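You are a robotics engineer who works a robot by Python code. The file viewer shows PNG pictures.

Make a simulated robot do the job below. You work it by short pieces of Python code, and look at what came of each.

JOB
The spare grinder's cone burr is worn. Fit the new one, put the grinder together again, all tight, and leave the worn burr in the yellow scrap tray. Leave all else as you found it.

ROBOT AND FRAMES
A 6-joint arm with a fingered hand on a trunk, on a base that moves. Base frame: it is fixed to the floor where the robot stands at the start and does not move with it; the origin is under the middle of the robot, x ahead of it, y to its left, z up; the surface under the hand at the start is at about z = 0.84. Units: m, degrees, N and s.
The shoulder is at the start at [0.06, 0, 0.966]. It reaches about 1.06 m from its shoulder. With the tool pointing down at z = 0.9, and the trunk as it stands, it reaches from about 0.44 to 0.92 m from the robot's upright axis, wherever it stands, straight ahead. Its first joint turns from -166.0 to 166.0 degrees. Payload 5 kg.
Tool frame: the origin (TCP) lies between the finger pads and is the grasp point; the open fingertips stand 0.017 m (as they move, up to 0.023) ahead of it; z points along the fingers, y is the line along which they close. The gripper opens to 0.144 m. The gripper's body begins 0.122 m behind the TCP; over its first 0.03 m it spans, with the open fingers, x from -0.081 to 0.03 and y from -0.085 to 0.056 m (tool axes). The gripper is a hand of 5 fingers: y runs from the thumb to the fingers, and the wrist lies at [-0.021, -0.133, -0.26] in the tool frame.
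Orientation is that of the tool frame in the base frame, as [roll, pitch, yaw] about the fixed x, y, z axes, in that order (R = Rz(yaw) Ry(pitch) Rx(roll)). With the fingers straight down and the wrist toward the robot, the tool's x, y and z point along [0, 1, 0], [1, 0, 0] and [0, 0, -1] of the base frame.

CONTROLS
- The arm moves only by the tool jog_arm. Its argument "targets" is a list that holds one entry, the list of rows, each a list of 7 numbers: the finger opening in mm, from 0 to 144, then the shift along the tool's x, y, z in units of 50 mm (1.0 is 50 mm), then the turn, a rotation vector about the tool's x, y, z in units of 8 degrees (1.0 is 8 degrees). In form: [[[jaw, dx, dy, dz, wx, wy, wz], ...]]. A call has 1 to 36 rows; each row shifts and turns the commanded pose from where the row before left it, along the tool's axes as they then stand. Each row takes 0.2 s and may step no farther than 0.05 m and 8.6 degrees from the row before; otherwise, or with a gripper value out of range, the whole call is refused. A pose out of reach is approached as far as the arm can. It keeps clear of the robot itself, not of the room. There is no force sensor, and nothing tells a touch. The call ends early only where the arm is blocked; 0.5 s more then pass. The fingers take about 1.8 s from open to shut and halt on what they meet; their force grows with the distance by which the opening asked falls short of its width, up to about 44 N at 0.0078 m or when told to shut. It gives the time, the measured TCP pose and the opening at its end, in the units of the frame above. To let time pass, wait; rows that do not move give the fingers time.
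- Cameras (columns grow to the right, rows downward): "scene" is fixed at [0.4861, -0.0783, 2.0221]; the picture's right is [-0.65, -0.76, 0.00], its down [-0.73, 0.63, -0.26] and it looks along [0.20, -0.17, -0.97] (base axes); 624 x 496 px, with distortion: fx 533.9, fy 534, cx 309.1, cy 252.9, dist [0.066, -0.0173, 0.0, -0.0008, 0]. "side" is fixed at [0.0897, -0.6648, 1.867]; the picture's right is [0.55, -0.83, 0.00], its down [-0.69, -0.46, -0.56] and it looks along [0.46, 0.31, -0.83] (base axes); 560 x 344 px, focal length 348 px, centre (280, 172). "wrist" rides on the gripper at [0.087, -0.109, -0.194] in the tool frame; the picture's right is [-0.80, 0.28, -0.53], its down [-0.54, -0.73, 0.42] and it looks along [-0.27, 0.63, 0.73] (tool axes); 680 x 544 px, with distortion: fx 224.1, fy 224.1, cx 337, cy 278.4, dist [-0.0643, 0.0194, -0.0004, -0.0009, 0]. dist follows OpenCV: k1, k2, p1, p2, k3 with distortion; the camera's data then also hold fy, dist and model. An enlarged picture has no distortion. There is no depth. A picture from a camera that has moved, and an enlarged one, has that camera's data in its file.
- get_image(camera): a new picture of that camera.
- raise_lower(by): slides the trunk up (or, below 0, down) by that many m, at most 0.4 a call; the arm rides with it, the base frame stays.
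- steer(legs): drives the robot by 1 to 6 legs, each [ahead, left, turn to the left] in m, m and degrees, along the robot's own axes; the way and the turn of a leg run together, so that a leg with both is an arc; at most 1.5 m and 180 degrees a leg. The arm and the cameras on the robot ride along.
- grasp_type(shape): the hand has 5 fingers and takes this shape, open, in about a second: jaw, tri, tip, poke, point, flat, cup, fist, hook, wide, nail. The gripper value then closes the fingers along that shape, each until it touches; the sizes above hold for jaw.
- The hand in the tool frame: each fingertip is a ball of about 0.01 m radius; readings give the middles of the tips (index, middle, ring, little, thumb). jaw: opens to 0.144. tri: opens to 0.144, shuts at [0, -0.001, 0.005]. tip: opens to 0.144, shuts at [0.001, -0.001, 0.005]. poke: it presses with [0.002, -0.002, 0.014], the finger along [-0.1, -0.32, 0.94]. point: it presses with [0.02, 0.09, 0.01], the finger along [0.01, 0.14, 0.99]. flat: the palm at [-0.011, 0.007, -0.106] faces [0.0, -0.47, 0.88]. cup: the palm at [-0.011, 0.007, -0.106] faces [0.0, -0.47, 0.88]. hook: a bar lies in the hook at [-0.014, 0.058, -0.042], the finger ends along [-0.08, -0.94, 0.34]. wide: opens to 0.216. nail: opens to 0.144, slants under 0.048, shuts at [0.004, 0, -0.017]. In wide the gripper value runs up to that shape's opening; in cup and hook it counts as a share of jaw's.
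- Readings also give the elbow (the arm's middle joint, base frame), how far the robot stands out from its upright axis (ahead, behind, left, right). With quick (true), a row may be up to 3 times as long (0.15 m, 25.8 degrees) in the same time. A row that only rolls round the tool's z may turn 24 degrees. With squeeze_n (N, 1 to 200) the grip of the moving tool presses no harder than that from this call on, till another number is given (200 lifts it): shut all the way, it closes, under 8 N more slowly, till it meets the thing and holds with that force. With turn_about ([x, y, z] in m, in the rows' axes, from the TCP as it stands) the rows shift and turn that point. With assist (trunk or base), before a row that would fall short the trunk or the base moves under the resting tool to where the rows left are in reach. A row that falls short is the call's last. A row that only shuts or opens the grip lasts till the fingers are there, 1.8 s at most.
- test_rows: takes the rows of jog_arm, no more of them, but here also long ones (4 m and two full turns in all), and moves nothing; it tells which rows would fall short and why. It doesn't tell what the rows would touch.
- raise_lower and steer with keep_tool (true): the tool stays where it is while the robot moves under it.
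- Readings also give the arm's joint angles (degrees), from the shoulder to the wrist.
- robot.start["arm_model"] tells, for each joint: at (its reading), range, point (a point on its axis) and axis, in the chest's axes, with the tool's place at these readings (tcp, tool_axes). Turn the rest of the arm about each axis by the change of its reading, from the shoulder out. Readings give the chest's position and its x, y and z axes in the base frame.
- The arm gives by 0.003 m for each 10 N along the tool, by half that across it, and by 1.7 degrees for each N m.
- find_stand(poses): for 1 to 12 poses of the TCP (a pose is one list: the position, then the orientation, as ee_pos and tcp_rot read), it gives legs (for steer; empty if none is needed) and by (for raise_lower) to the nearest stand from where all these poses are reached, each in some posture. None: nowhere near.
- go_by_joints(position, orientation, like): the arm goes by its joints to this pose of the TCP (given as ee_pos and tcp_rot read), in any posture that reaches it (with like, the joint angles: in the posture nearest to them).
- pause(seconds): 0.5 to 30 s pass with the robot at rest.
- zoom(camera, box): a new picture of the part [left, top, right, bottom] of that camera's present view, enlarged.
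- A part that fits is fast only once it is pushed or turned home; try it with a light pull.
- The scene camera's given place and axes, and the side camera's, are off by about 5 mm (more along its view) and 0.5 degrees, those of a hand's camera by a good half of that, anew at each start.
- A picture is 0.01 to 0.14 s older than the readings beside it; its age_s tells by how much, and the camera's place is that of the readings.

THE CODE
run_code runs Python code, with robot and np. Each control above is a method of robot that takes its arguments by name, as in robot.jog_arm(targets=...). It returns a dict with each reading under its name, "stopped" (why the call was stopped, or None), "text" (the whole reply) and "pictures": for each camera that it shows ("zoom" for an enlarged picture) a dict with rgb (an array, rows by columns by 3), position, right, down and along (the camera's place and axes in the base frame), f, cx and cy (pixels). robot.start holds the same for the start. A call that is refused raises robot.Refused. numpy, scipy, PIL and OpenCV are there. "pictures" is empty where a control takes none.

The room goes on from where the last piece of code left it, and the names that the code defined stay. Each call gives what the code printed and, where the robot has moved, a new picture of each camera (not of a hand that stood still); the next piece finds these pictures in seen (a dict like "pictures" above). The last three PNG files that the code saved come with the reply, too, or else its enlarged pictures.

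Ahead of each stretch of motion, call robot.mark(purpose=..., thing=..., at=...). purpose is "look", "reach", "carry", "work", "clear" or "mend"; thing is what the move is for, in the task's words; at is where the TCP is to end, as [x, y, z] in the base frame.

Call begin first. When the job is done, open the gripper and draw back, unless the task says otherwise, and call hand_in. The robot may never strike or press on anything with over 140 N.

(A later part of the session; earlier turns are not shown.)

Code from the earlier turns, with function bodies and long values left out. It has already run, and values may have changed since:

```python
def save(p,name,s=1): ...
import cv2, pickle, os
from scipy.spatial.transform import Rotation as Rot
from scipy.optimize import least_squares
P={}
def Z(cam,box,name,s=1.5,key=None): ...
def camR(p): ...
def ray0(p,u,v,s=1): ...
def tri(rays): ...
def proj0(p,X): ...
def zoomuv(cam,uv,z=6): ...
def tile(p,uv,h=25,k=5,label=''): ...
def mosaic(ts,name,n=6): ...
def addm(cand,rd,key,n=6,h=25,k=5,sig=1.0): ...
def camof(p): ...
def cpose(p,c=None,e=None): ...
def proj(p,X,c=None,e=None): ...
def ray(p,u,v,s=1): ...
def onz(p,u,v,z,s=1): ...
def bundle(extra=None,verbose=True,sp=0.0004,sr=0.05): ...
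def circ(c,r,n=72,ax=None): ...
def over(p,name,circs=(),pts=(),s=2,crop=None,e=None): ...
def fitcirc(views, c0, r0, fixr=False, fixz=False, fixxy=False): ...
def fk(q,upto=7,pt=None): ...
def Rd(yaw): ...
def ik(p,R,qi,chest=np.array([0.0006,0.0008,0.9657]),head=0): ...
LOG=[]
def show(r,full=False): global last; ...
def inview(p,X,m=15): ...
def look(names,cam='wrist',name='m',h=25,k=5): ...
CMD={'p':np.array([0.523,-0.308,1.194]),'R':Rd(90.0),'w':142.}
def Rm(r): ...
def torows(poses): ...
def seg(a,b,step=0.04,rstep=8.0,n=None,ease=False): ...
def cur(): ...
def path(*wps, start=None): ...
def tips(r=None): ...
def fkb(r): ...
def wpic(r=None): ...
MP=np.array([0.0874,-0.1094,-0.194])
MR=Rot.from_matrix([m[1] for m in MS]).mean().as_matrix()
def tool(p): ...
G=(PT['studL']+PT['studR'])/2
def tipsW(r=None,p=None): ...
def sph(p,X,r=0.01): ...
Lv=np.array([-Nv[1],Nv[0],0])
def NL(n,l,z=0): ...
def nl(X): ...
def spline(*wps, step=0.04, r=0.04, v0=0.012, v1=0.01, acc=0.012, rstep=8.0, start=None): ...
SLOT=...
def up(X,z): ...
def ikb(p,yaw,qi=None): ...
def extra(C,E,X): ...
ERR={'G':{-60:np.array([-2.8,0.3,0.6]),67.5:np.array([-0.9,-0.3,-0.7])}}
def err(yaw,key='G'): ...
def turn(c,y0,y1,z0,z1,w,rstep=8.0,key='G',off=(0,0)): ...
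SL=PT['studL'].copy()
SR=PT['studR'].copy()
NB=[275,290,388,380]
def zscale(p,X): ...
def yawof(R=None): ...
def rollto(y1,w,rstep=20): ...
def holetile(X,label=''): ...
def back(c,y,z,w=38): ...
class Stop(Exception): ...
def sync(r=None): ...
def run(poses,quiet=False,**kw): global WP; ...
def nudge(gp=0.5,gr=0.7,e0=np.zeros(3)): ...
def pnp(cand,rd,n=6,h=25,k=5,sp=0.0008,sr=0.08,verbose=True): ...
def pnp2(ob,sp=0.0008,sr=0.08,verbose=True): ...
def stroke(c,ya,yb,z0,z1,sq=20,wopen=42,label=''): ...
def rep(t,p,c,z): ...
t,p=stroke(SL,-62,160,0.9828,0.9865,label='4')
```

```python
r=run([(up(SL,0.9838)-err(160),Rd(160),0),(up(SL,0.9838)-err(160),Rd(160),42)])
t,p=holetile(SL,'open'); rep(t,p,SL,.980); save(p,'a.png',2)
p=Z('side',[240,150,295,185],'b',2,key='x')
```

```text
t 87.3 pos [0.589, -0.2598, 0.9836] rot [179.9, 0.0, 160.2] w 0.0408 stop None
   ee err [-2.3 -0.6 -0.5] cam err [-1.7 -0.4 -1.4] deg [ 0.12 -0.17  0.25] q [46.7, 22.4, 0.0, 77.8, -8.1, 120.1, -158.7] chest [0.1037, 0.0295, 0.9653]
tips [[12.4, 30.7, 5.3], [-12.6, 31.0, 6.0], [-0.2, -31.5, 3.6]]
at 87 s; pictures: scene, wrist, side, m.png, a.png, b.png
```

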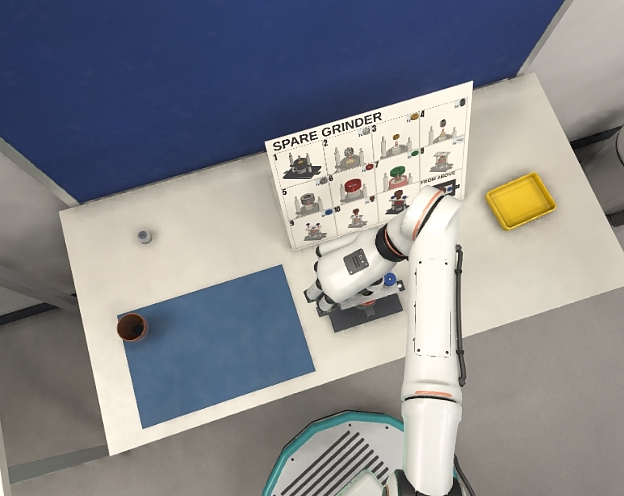

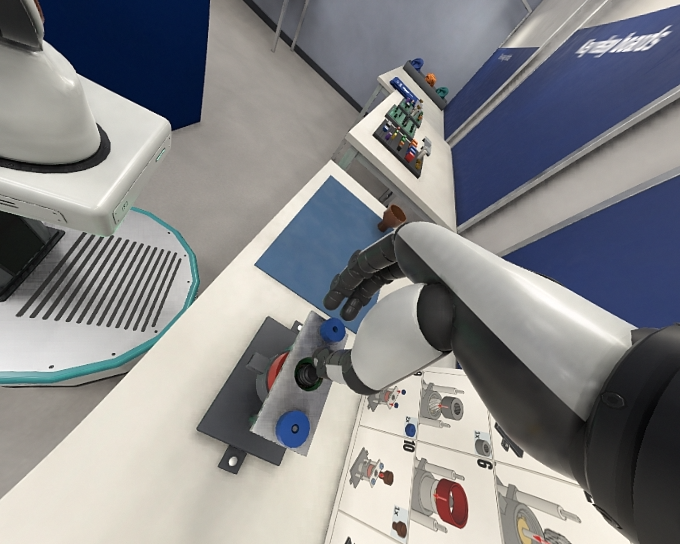

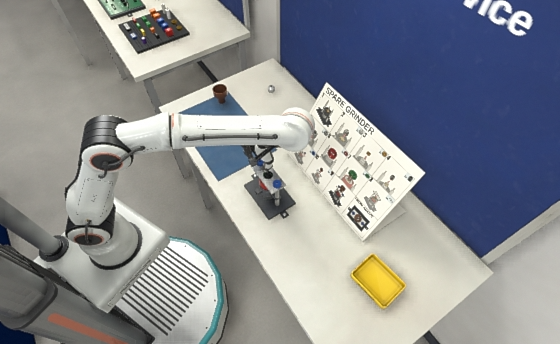

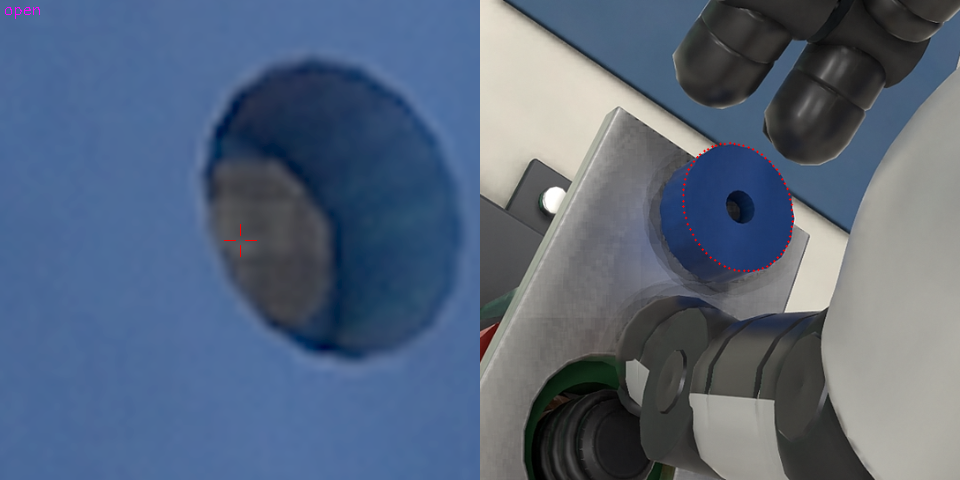

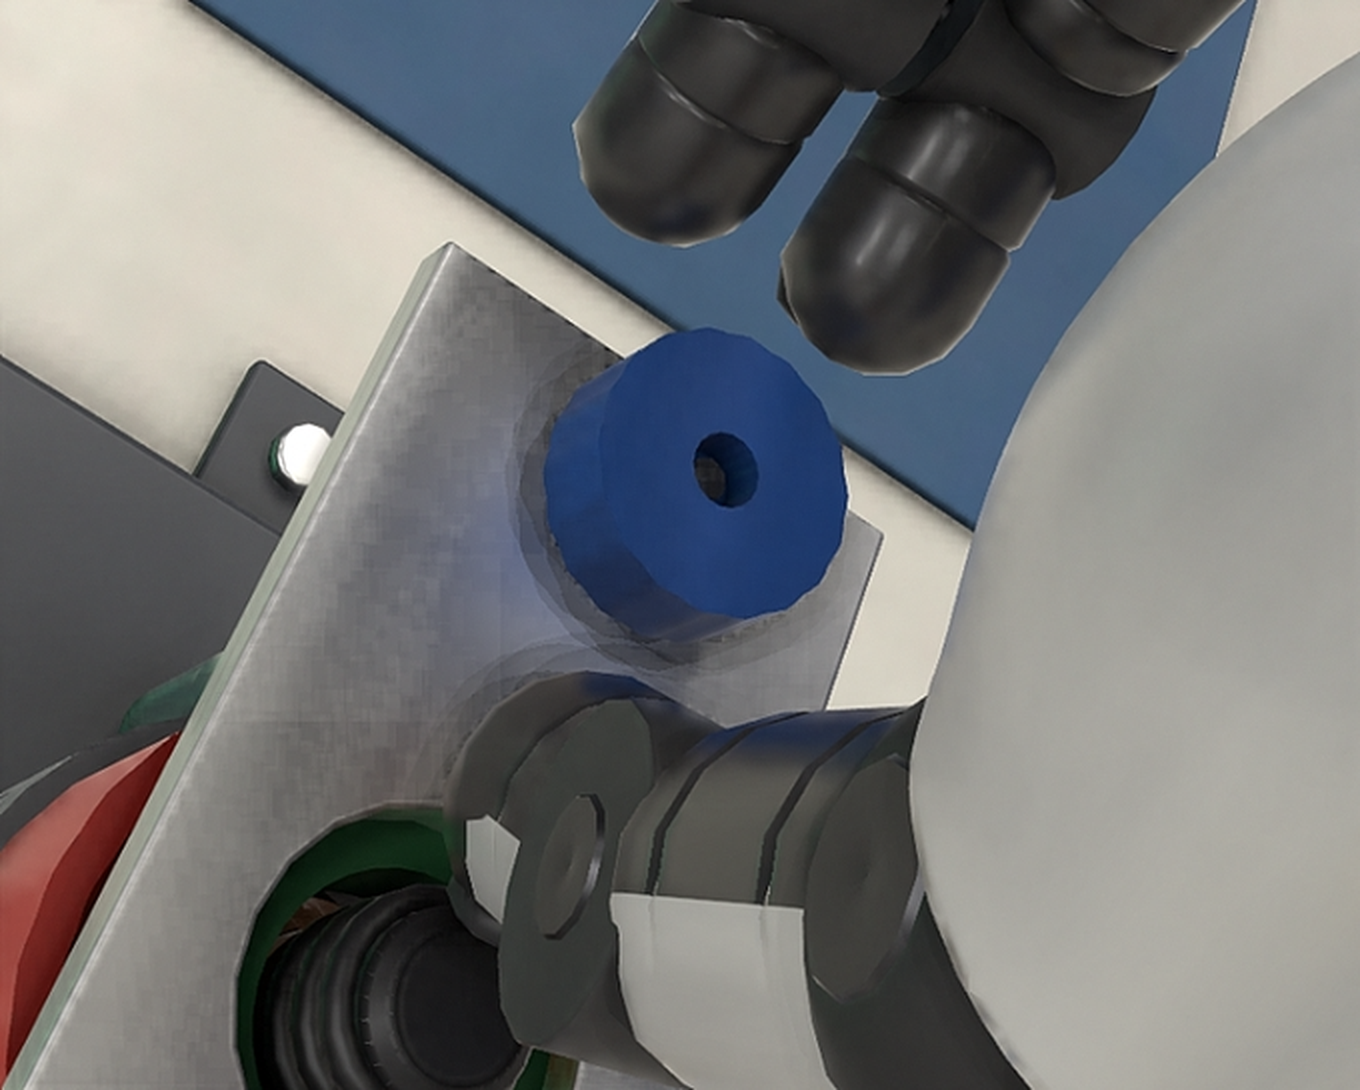

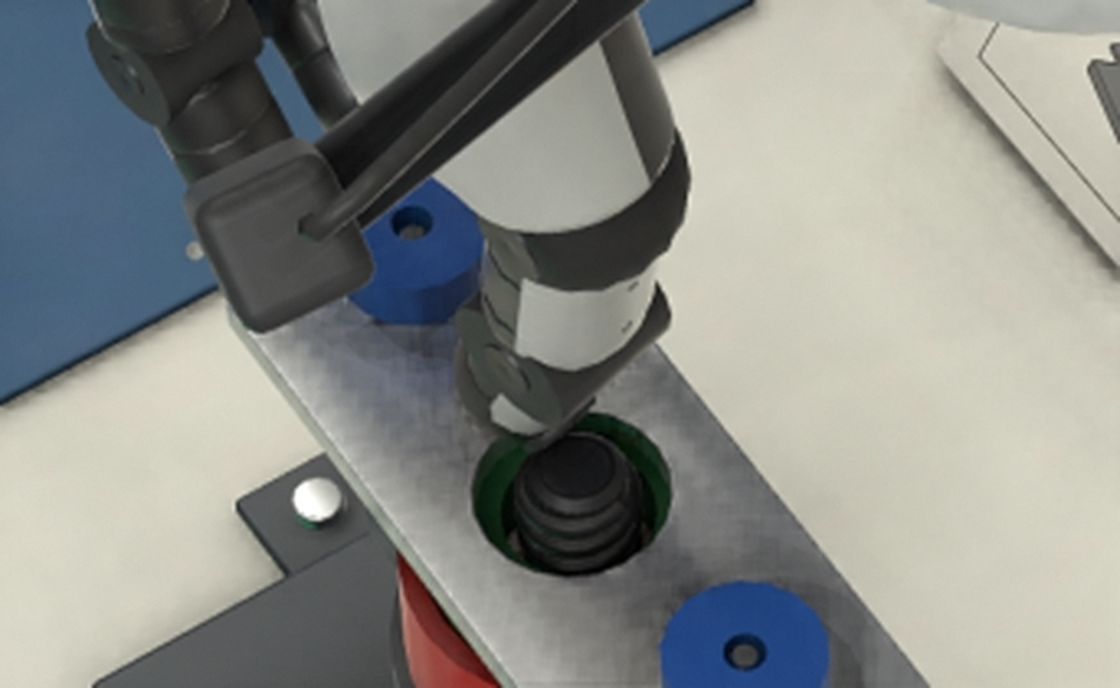

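```python
ERR['G'][160]=np.array([-1.6,0.1,-0.6]); ERR['G'][-60]=np.array([-2.7,-0.3,0.7])
def zerr(): return (LOG[-1]['tp'][2]+last['ee_pos'][2])/2-CMD['p'][2]-err(yawof())[2]
def stroke(c,ya,yb,z0,z1,sq=20,wopen=42,label=''):
    y=yawof(); ps=[]
    if CMD['w']<1: ps=[(up(c,z0)-err(y),Rd(y),0),(up(c,z0)-err(y),Rd(y),wopen)]
    run(ps+turn(c,y,ya,z0,z0,wopen,8.4),quiet=True)
    r=run(path(dict(w=0,n=1))+turn(c,ya,yb,z0,z1,0,8.4),squeeze_n=sq)
    return holetile(c,label)
rise=0.00265; ts=[]
for i in range(5,8):
    z0=max(0.9825,0.978+rise)
    t,p=stroke(SL,-70,162,z0,z0+0.0045,sq=25,label=str(i)); rise+=0.00064
    ts+=[t,cv2.resize(over(p,None,[(up(SL,.9774+rise),.013)],s=1),(600,480))[:,60:540]]
    print(i,'zerr',zerr())
    if zerr()>-0.002: break
mosaic(ts,'m.png',2)
```

```text
t 93.3 pos [0.5904, -0.26, 0.9802] rot [-180.0, 0.2, -69.9] w 0.0415 stop None
   ee err [-2.7 -1.7 -1.6] cam err [-2.1  0.8 -0.6] deg [ 0.22  0.13 -0.01] q [22.4, 23.7, 0.0, 76.1, -77.2, 137.6, 83.7] chest [0.1041, 0.0296, 0.9653]
t 100.7 pos [0.5906, -0.2596, 0.9878] rot [179.8, 0.2, 162.5] w 0.0167 stop None
   ee err [-1.4 -0.9  0.2] cam err [-1.5 -0.7 -0.8] deg [ 0.33 -0.37  0.44] q [46.4, 23.2, 0.0, 76.2, -9.8, 122.7, -161.5] chest [0.1037, 0.0293, 0.9653]
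tips [[12.9, 16.7, 5.2], [-12.9, 17.4, 4.8], [-1.1, -19.4, 3.1]]
5 zerr 0.00030213014486541953
at 101 s; pictures: scene, wrist, side, m.png
```

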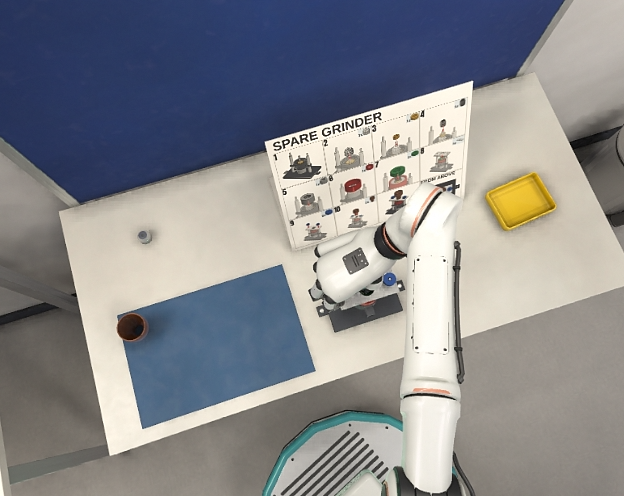

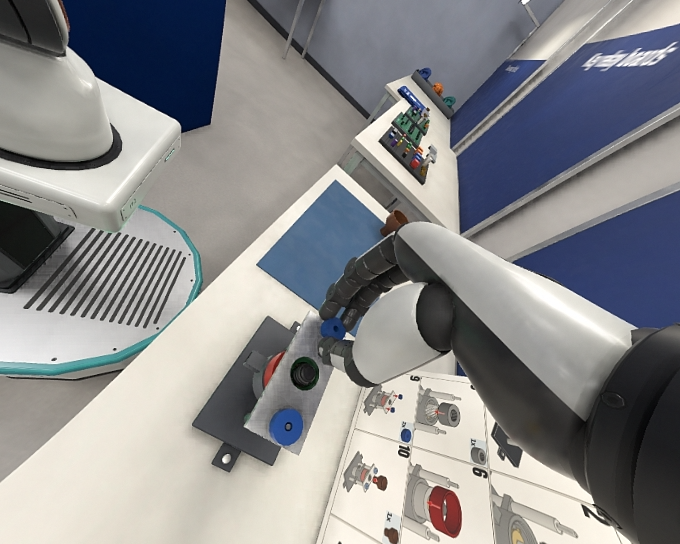

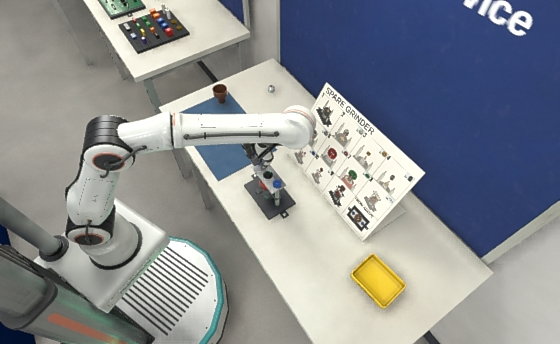

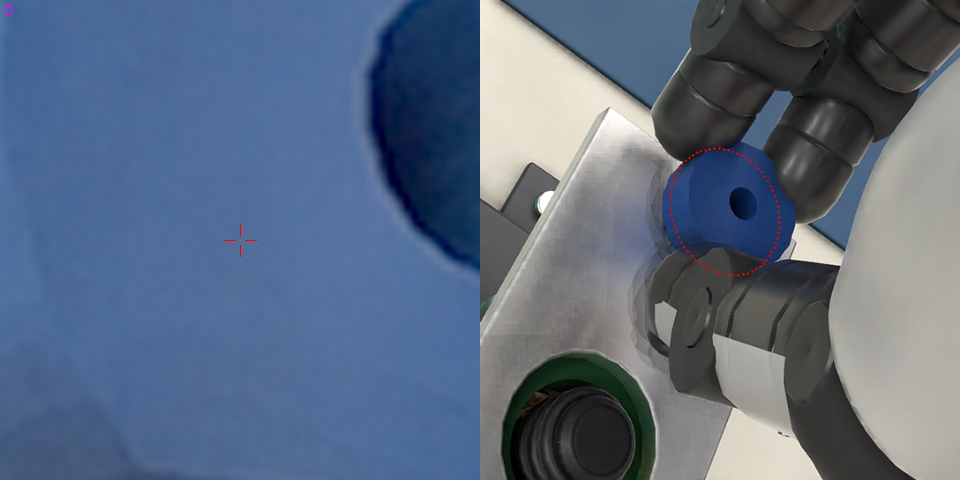

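```python
robot.mark(purpose='carry',thing='left blue nut (off its stud)',at=list(up(SL,1.012)))
r=run(path(dict(p=CMD['p']+[0,0,0.012],step=0.004),dict(p=CMD['p']+[0,0,0.024],step=0.008)))
p=Z('wrist',NB,'a',2,key='nutL_hand')
p=Z('side',[235,138,305,185],'b',2,key='x')
```

```text
t 102.2 pos [0.5884, -0.2594, 1.0101] rot [179.7, -0.1, 162.5] w 0.0169 stop None
   ee err [-3.6 -0.7 -1.5] cam err [-2.1 -1.6 -2.3] deg [ 0.4  -0.25  0.37] q [46.4, 23.1, 0.0, 73.2, -12.2, 127.1, -162.3] chest [0.1038, 0.0292, 0.9652]
tips [[12.9, 16.7, 5.2], [-12.9, 17.4, 4.8], [-2.0, -19.2, 2.9]]
at 102 s; pictures: scene, wrist, side, a.png, b.png
```

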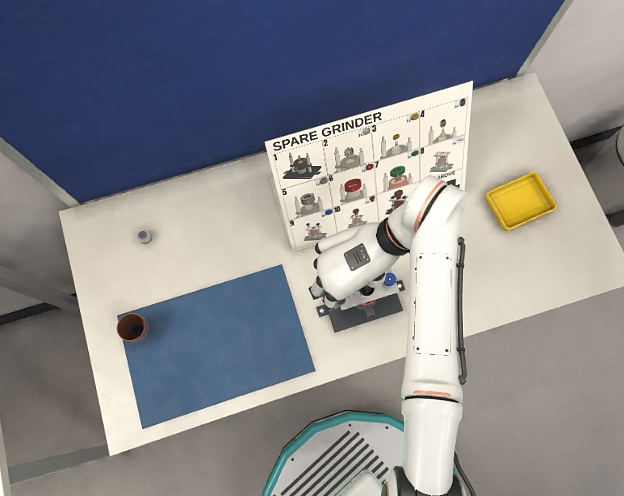

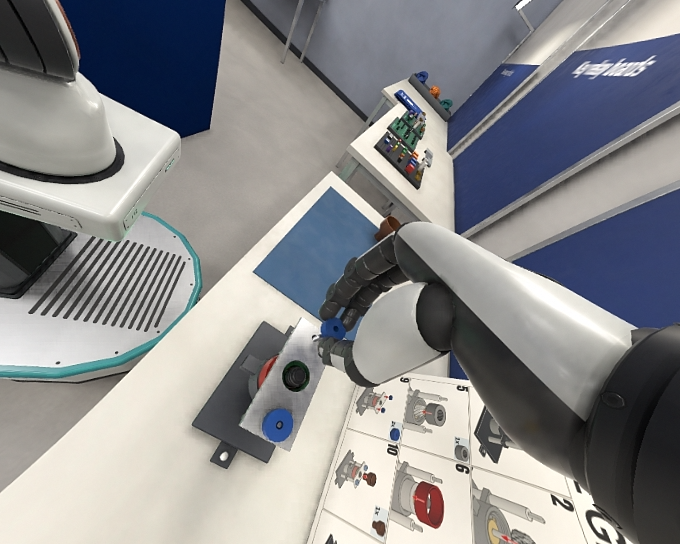

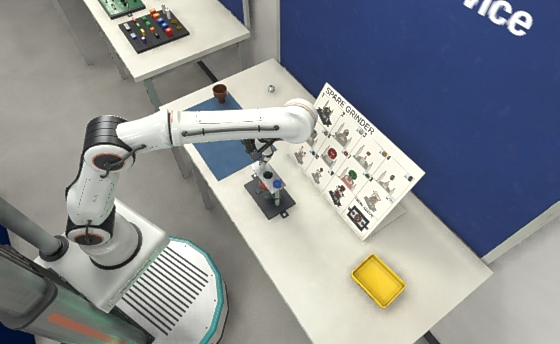

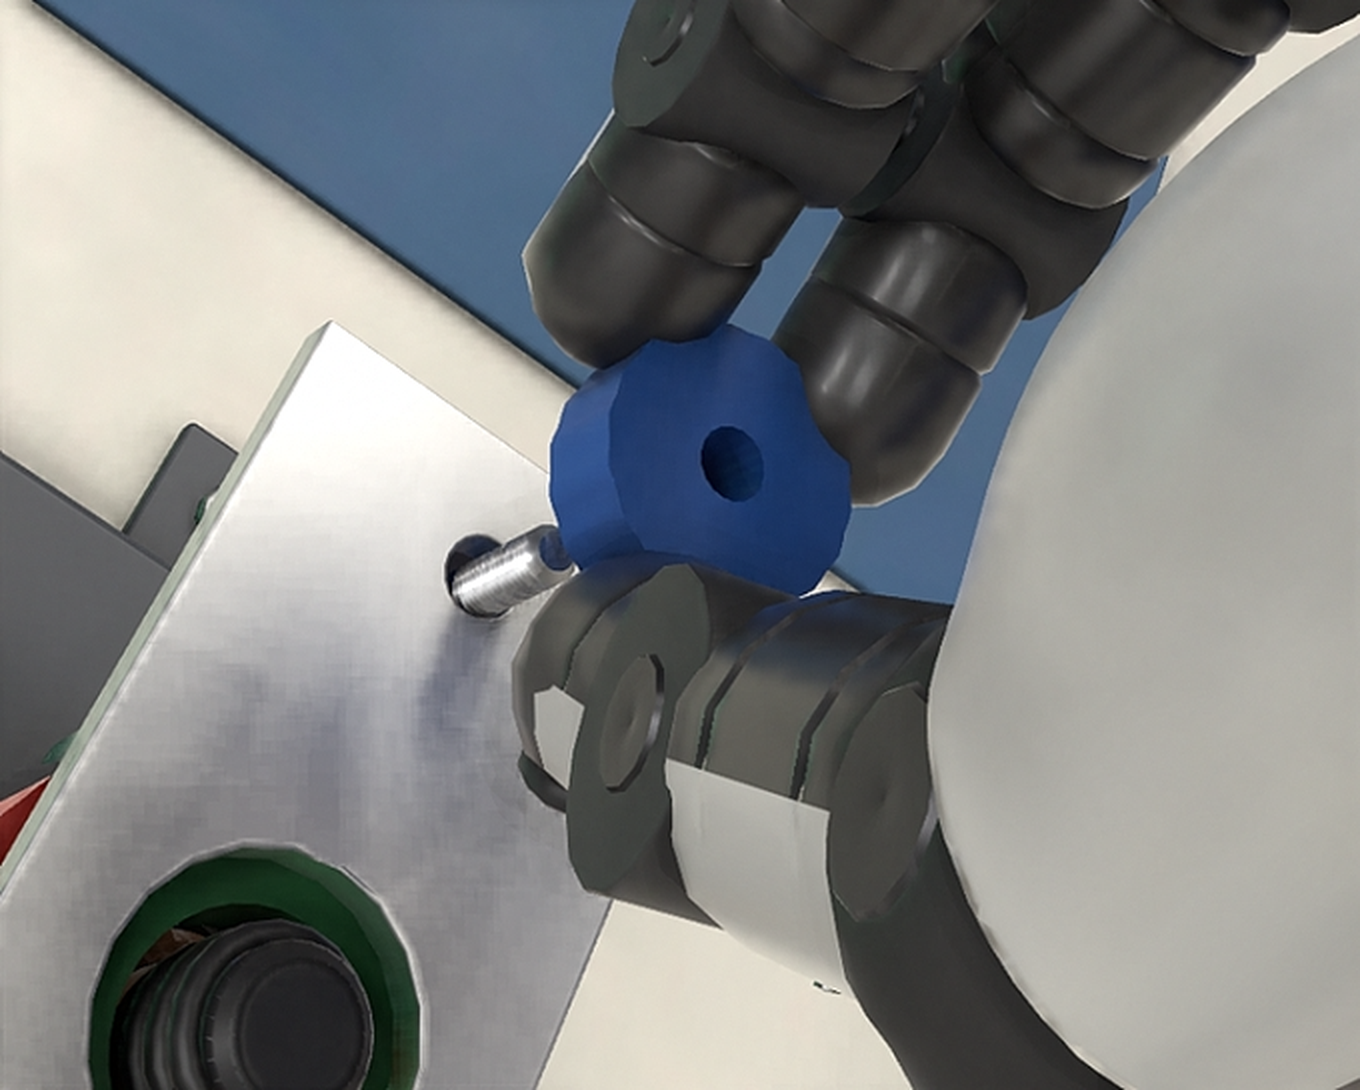

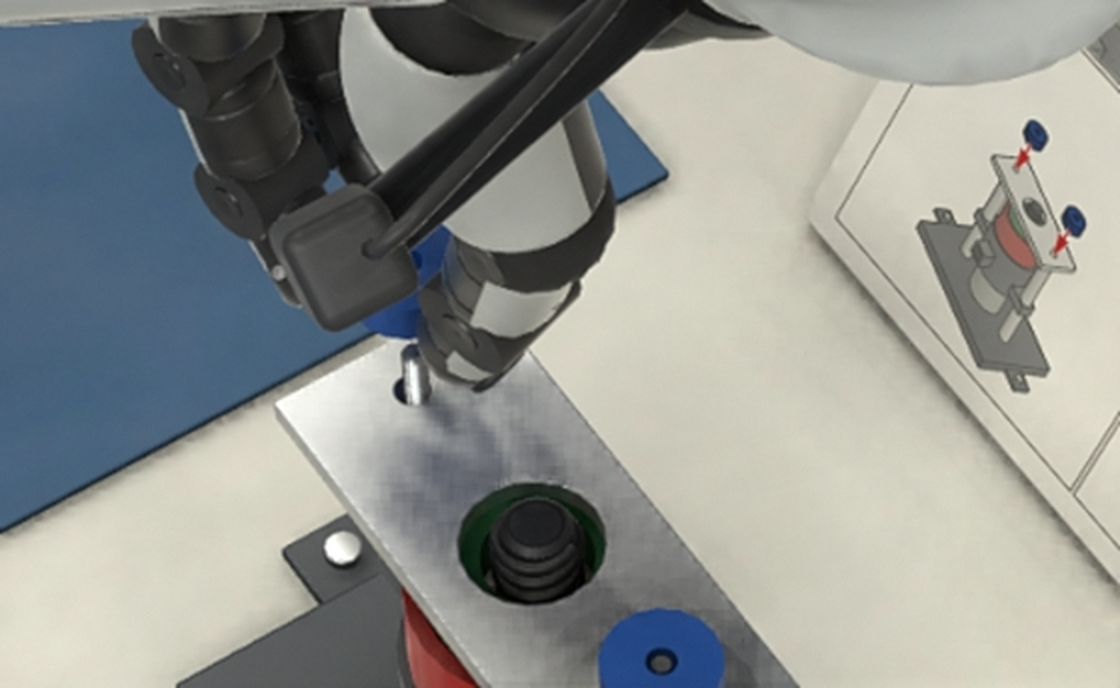

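```python
def tcam(p):
    # copy of a wrist picture whose frame is the tool frame (z flipped up: x, -y, -z)
    F=np.diag([1.,-1,-1]); q=dict(p); q.pop('_R',None); R=F@MR; q['position']=F@MP; q['right'],q['down'],q['along']=R.T; return q
def fitpose(p,groups,x0,tilt=True,s=2,w=None):
    # groups: list of (radius, dz, pts); unknown centre (3) and tilt (2)
    def un(x): return x[:3],Rot.from_rotvec([x[3],x[4],0]).as_matrix()
    def f(x):
        c,R=un(x); o=[]
        for rad,dz,pts in groups:
            for u,v in pts:
                a,d=ray(p,u,v,s); a=R.T@(a-c); d=R.T@d; q=a+d*(dz-a[2])/d[2]
                o+= [np.hypot(q[0],q[1])-rad] if rad>0 else [q[0],q[1]]
        return np.r_[np.array(o)*1e4,x[3:]/(0.2 if tilt else 1e-5),(x[:3]-x0[:3])/(np.array(w) if w is not None else 0.02)]
    r=least_squares(f,np.r_[x0,0,0],x_scale=1e-3); c,R=un(r.x); return c,np.degrees(r.x[3:]),np.abs(r.fun[:-5]).max()/10
q=tcam(P['nutL_hand'])
print(fitpose(q,[(0,0,[(732,463)]),(0.013,0,[(622,373),(608,420),(613,470),(636,533),(850,465),(849,525),(830,570),(730,325),(770,343)]),(0.013,-0.010,[(551,450),(550,500),(565,545),(566,402)])],np.array([0,0,-0.002])))
S=SLOT['nutL']
robot.mark(purpose='carry',thing='left blue nut (to the mat)',at=list(up(S,0.858)))
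r=run(spline((up(SL,1.03)+0.03*Lv,150),(up(S,0.96),75),(up(S,0.866),67.5)))
p=Z('wrist',NB,'a',1.5,key='x')
p=zoomuv('side',proj(P['side0'],up(S,0.86))); save(p,'b.png',2)
p=zoomuv('wrist',np.clip(proj(WP,SR),[0,0],[680,544])); save(p,'c.png',1.5)
```

```text
(array([-0.0004, -0.0012, -0.0009]), array([ 3.6109, -1.0928]), np.float64(0.16172045465126345))
t 106.4 pos [0.6422, 0.0292, 0.8676] rot [-179.9, -0.6, 67.8] w 0.0162 stop None
   ee err [-3.5 -1.   1.6] cam err [-3.3  0.2 -0.4] deg [ 0.57 -0.23  0.27] q [-4.4, -8.7, 0.0, 132.3, -43.4, 31.0, 46.8] chest [0.1038, 0.0306, 0.9658]
tips [[12.9, 16.7, 5.2], [-12.9, 17.4, 4.8], [0.6, -19.1, 3.2]]
at 106 s; pictures: scene, wrist, side, a.png, b.png, c.png
```

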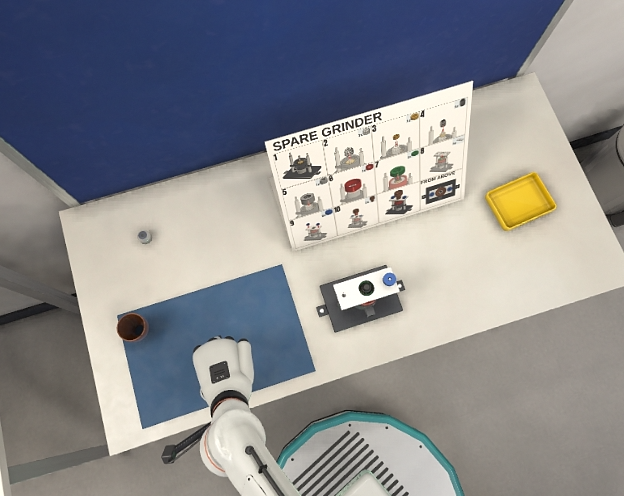

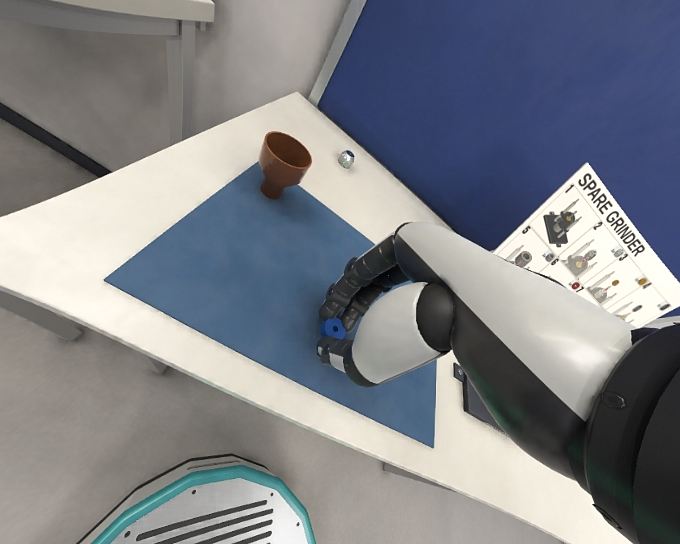

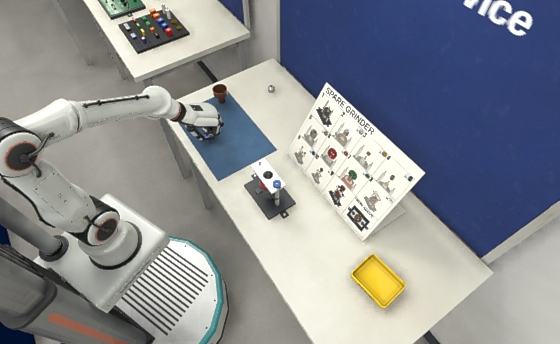

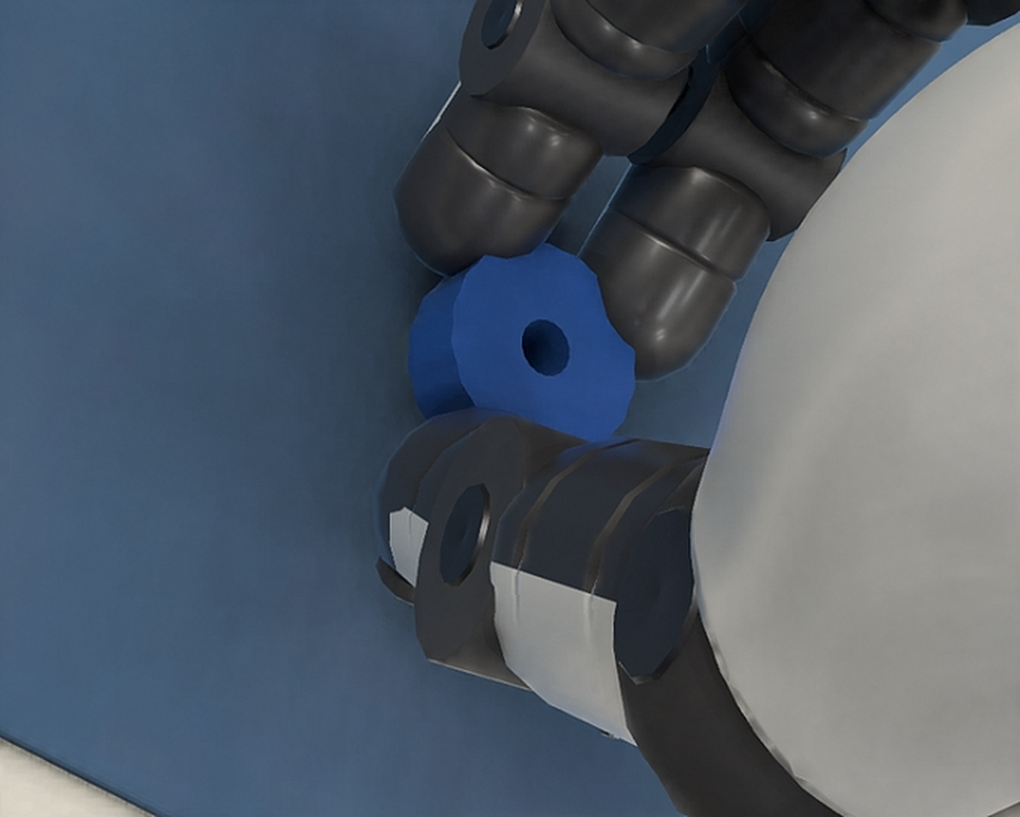

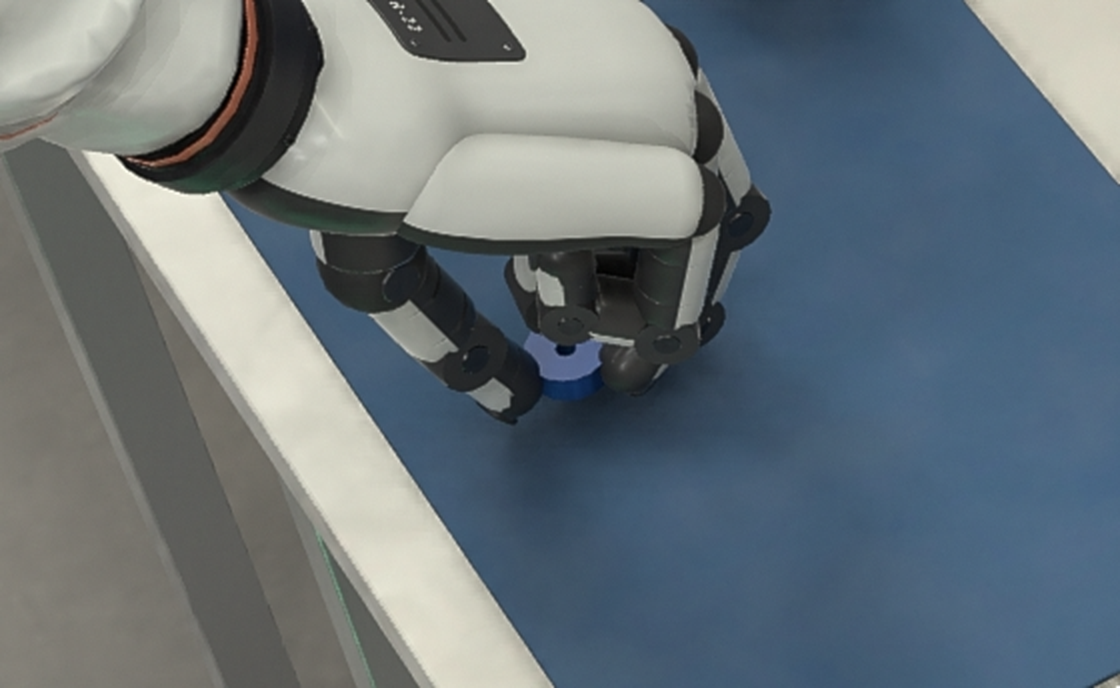

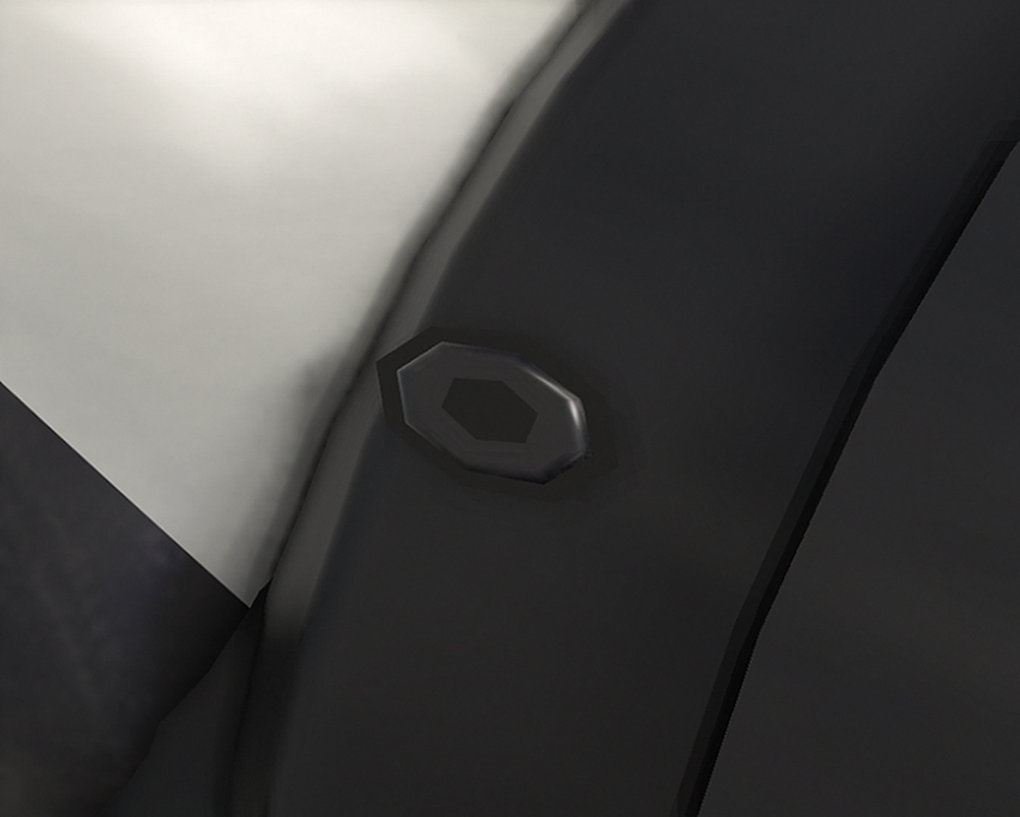

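```python
dR=Rot.from_rotvec(np.radians([0.33,-0.18,0.2])).as_matrix(); CMD['p']=SL+dR@(CMD['p']-SL); CMD['R']=dR@CMD['R']
S=SLOT['nutL']
r=run(path(dict(p=np.array([CMD['p'][0],CMD['p'][1],0.8575]),yaw=67.5,step=0.004)))
p=Z('wrist',NB,'a',1.5,key='x')
r=run(path(dict(w=22,n=1),dict(w=40,n=1)))
p=Z('wrist',NB,'b',2,key='nutL_mat')
p=zoomuv('side',proj(P['side0'],up(S,0.86))); save(p,'c.png',2); P['x']=p
```

```text
t 107.2 pos [0.6429, 0.0306, 0.86] rot [-179.8, -0.3, 67.8] w 0.0162 stop None
   ee err [-2.1 -0.4  2.5] cam err [-1.9 -0.8  2.7] deg [0.14 0.06 0.27] q [-4.7, -7.9, 0.0, 132.6, -45.1, 30.6, 48.8] chest [0.1035, 0.0305, 0.9659]
tips [[12.9, 16.7, 5.2], [-12.9, 17.4, 4.8], [0.6, -19.1, 3.2]]
t 108.7 pos [0.6438, 0.0292, 0.861] rot [179.9, -0.2, 67.8] w 0.0465 stop None
   ee err [-1.2 -1.8  3.5] cam err [-0.7 -0.6  2.3] deg [ 0.18 -0.11  0.34] q [-4.7, -7.9, 0.0, 132.6, -45.3, 30.5, 49.0] chest [0.1036, 0.0306, 0.9658]
tips [[11.8, 35.5, 5.5], [-12.0, 35.1, 5.7], [0.1, -34.2, 3.8]]
at 109 s; pictures: scene, wrist, side, a.png, b.png, c.png
```

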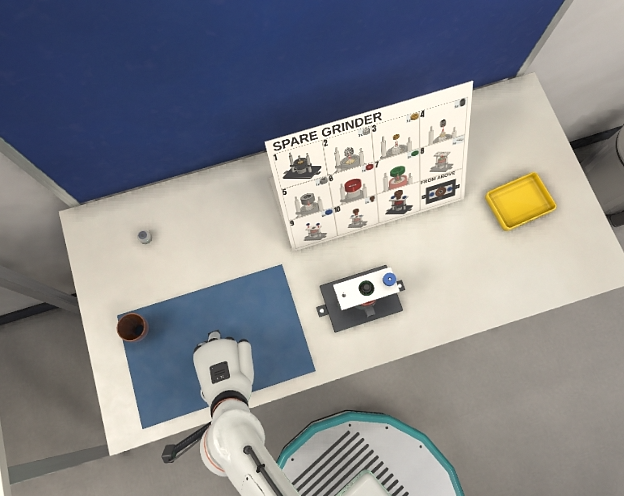

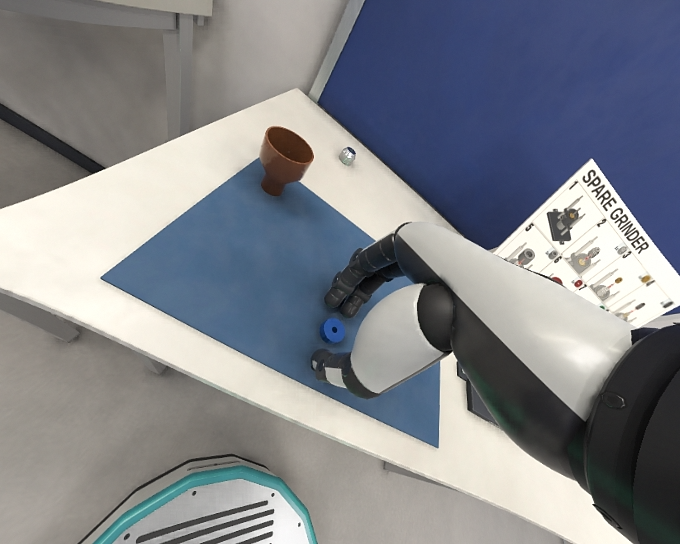

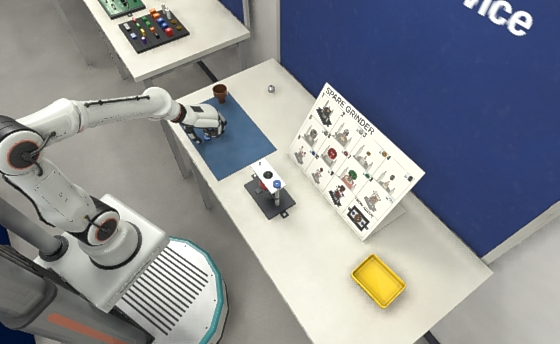

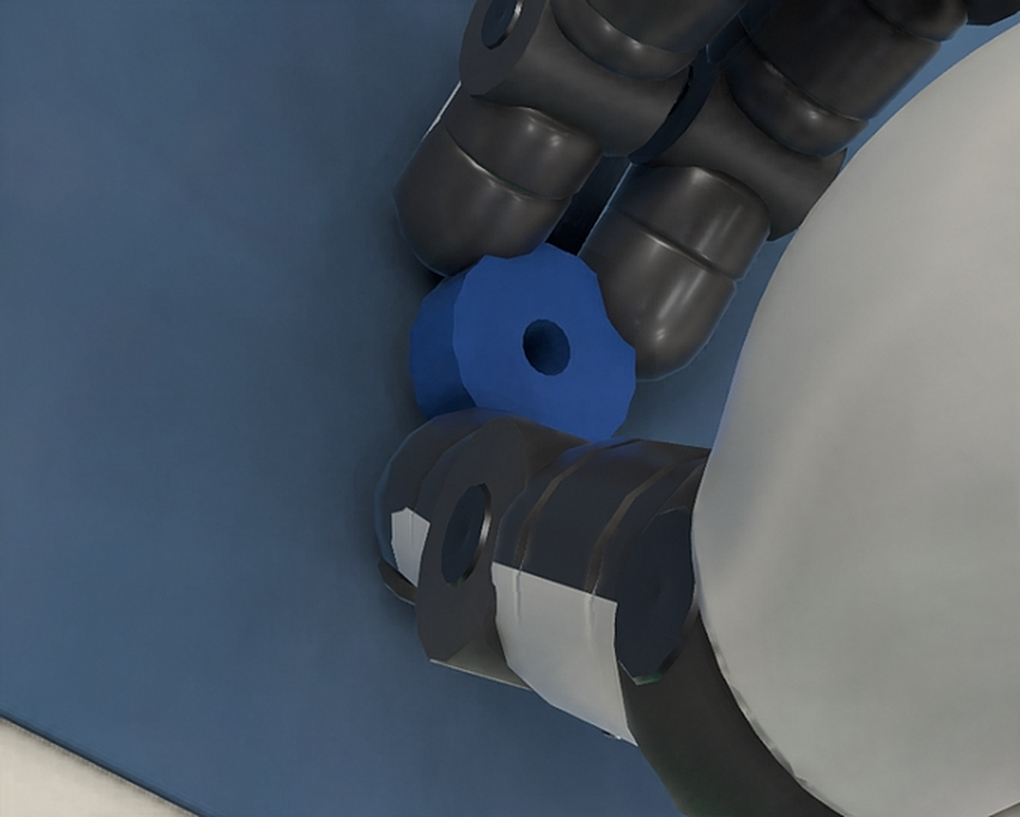

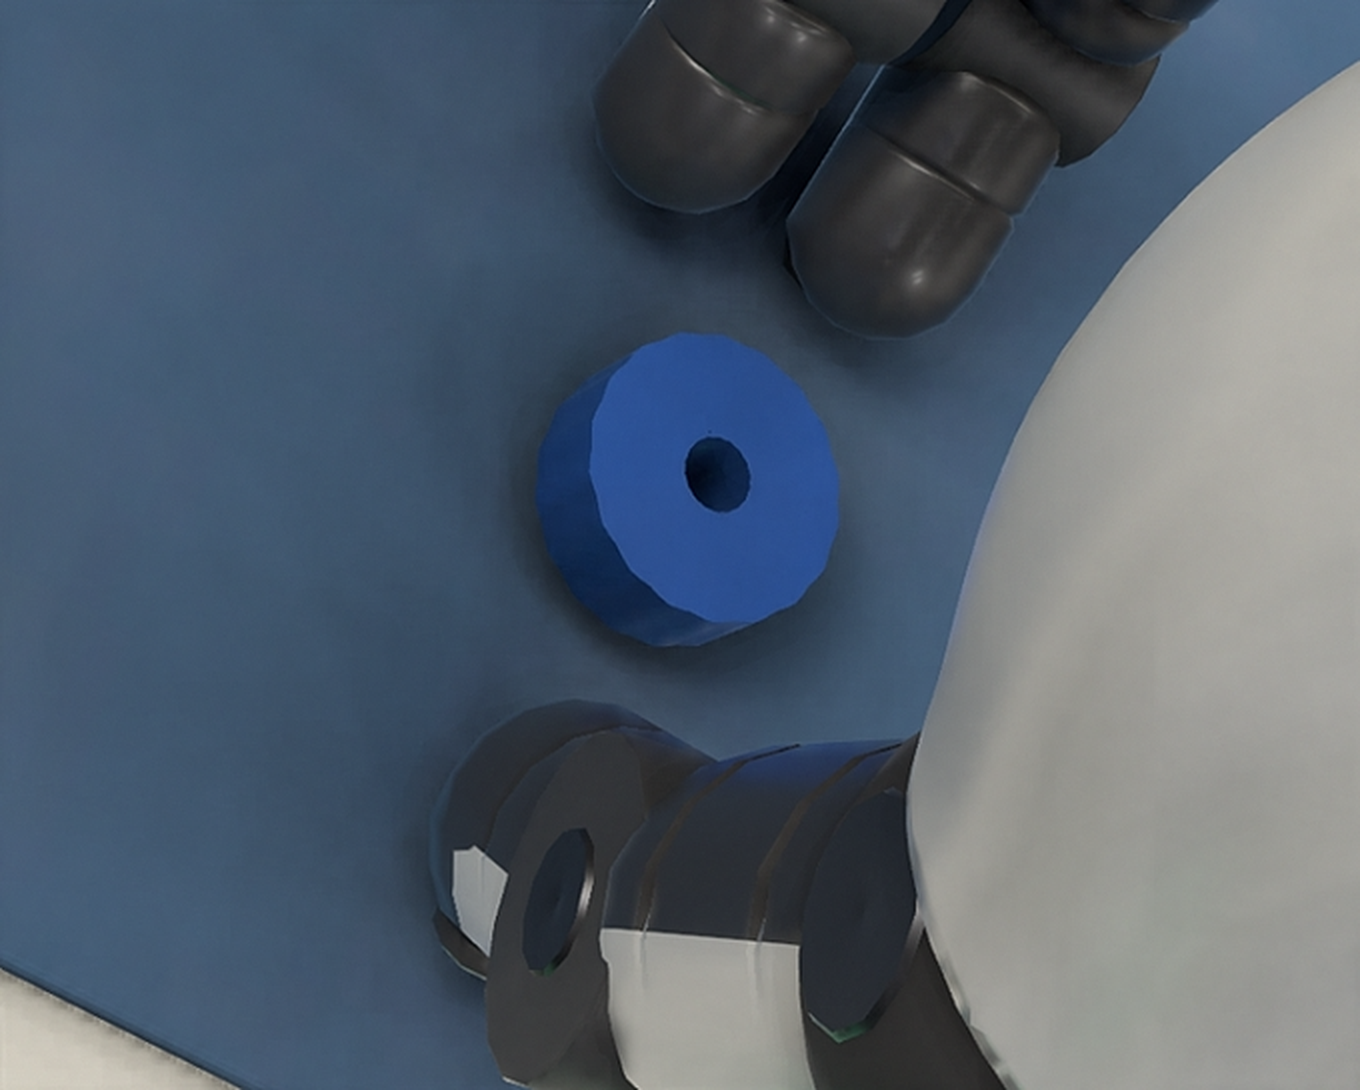

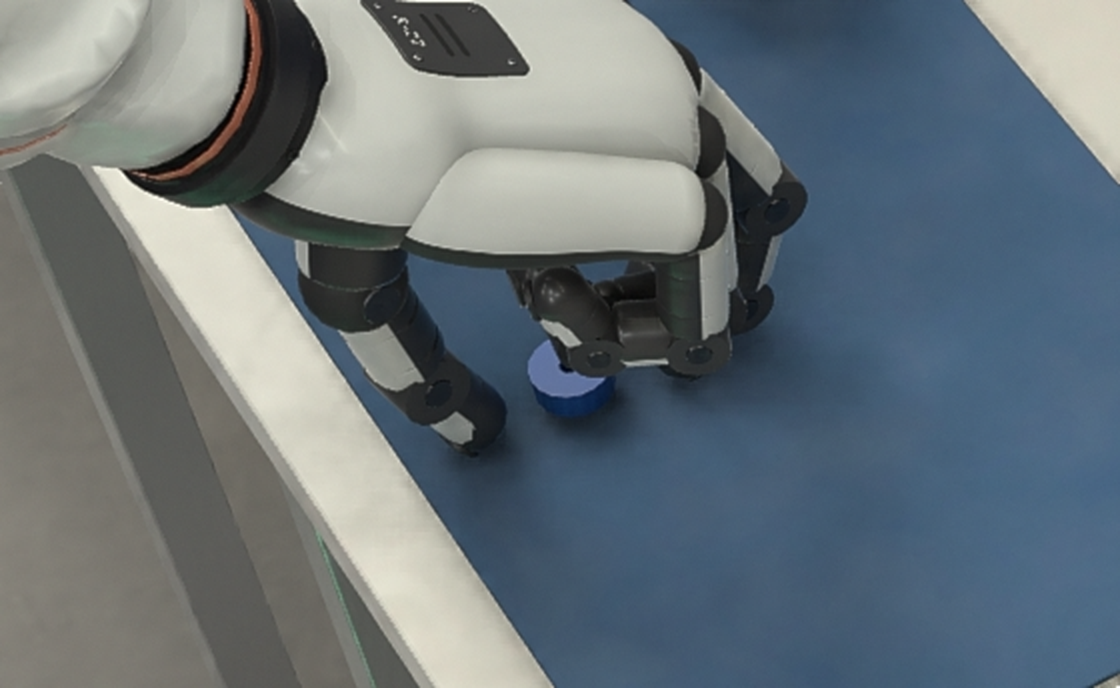

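```python
S=SLOT['nutL']
robot.mark(purpose='reach',thing='right blue nut',at=list(up(SR,0.981)))
r=run(spline((up(CMD['p'],0.96),60,42),(up(G,1.05)+0.06*Lv,-25),(up(SR,1.03)-err(-70),-62),(up(SR,0.998)-err(-70),-70,40),r=0.05,rstep=8.3))
cand=look(['studL','studR','boltL','boltR','mBR','mFR'])
p=Z('wrist',NB,None,key='x'); over(p,'a',[(up(SR,.9774),.013)],s=1.5)
```

```text
t 113.9 pos [0.5544, -0.3483, 0.9969] rot [179.8, 0.0, -69.6] w 0.0403 stop None
   ee err [-1.8 -1.3 -0.4] cam err [-1.9 -1.  -2.7] deg [0.02 0.19 0.45] q [31.5, 25.0, 0.0, 72.3, -79.0, 133.8, 76.3] chest [0.1032, 0.0296, 0.9679]
tips [[12.1, 29.4, 6.1], [-11.7, 31.0, 5.3], [-0.4, -30.8, 3.7]]
at 114 s; pictures: scene, wrist, side, m.png, a.png
```

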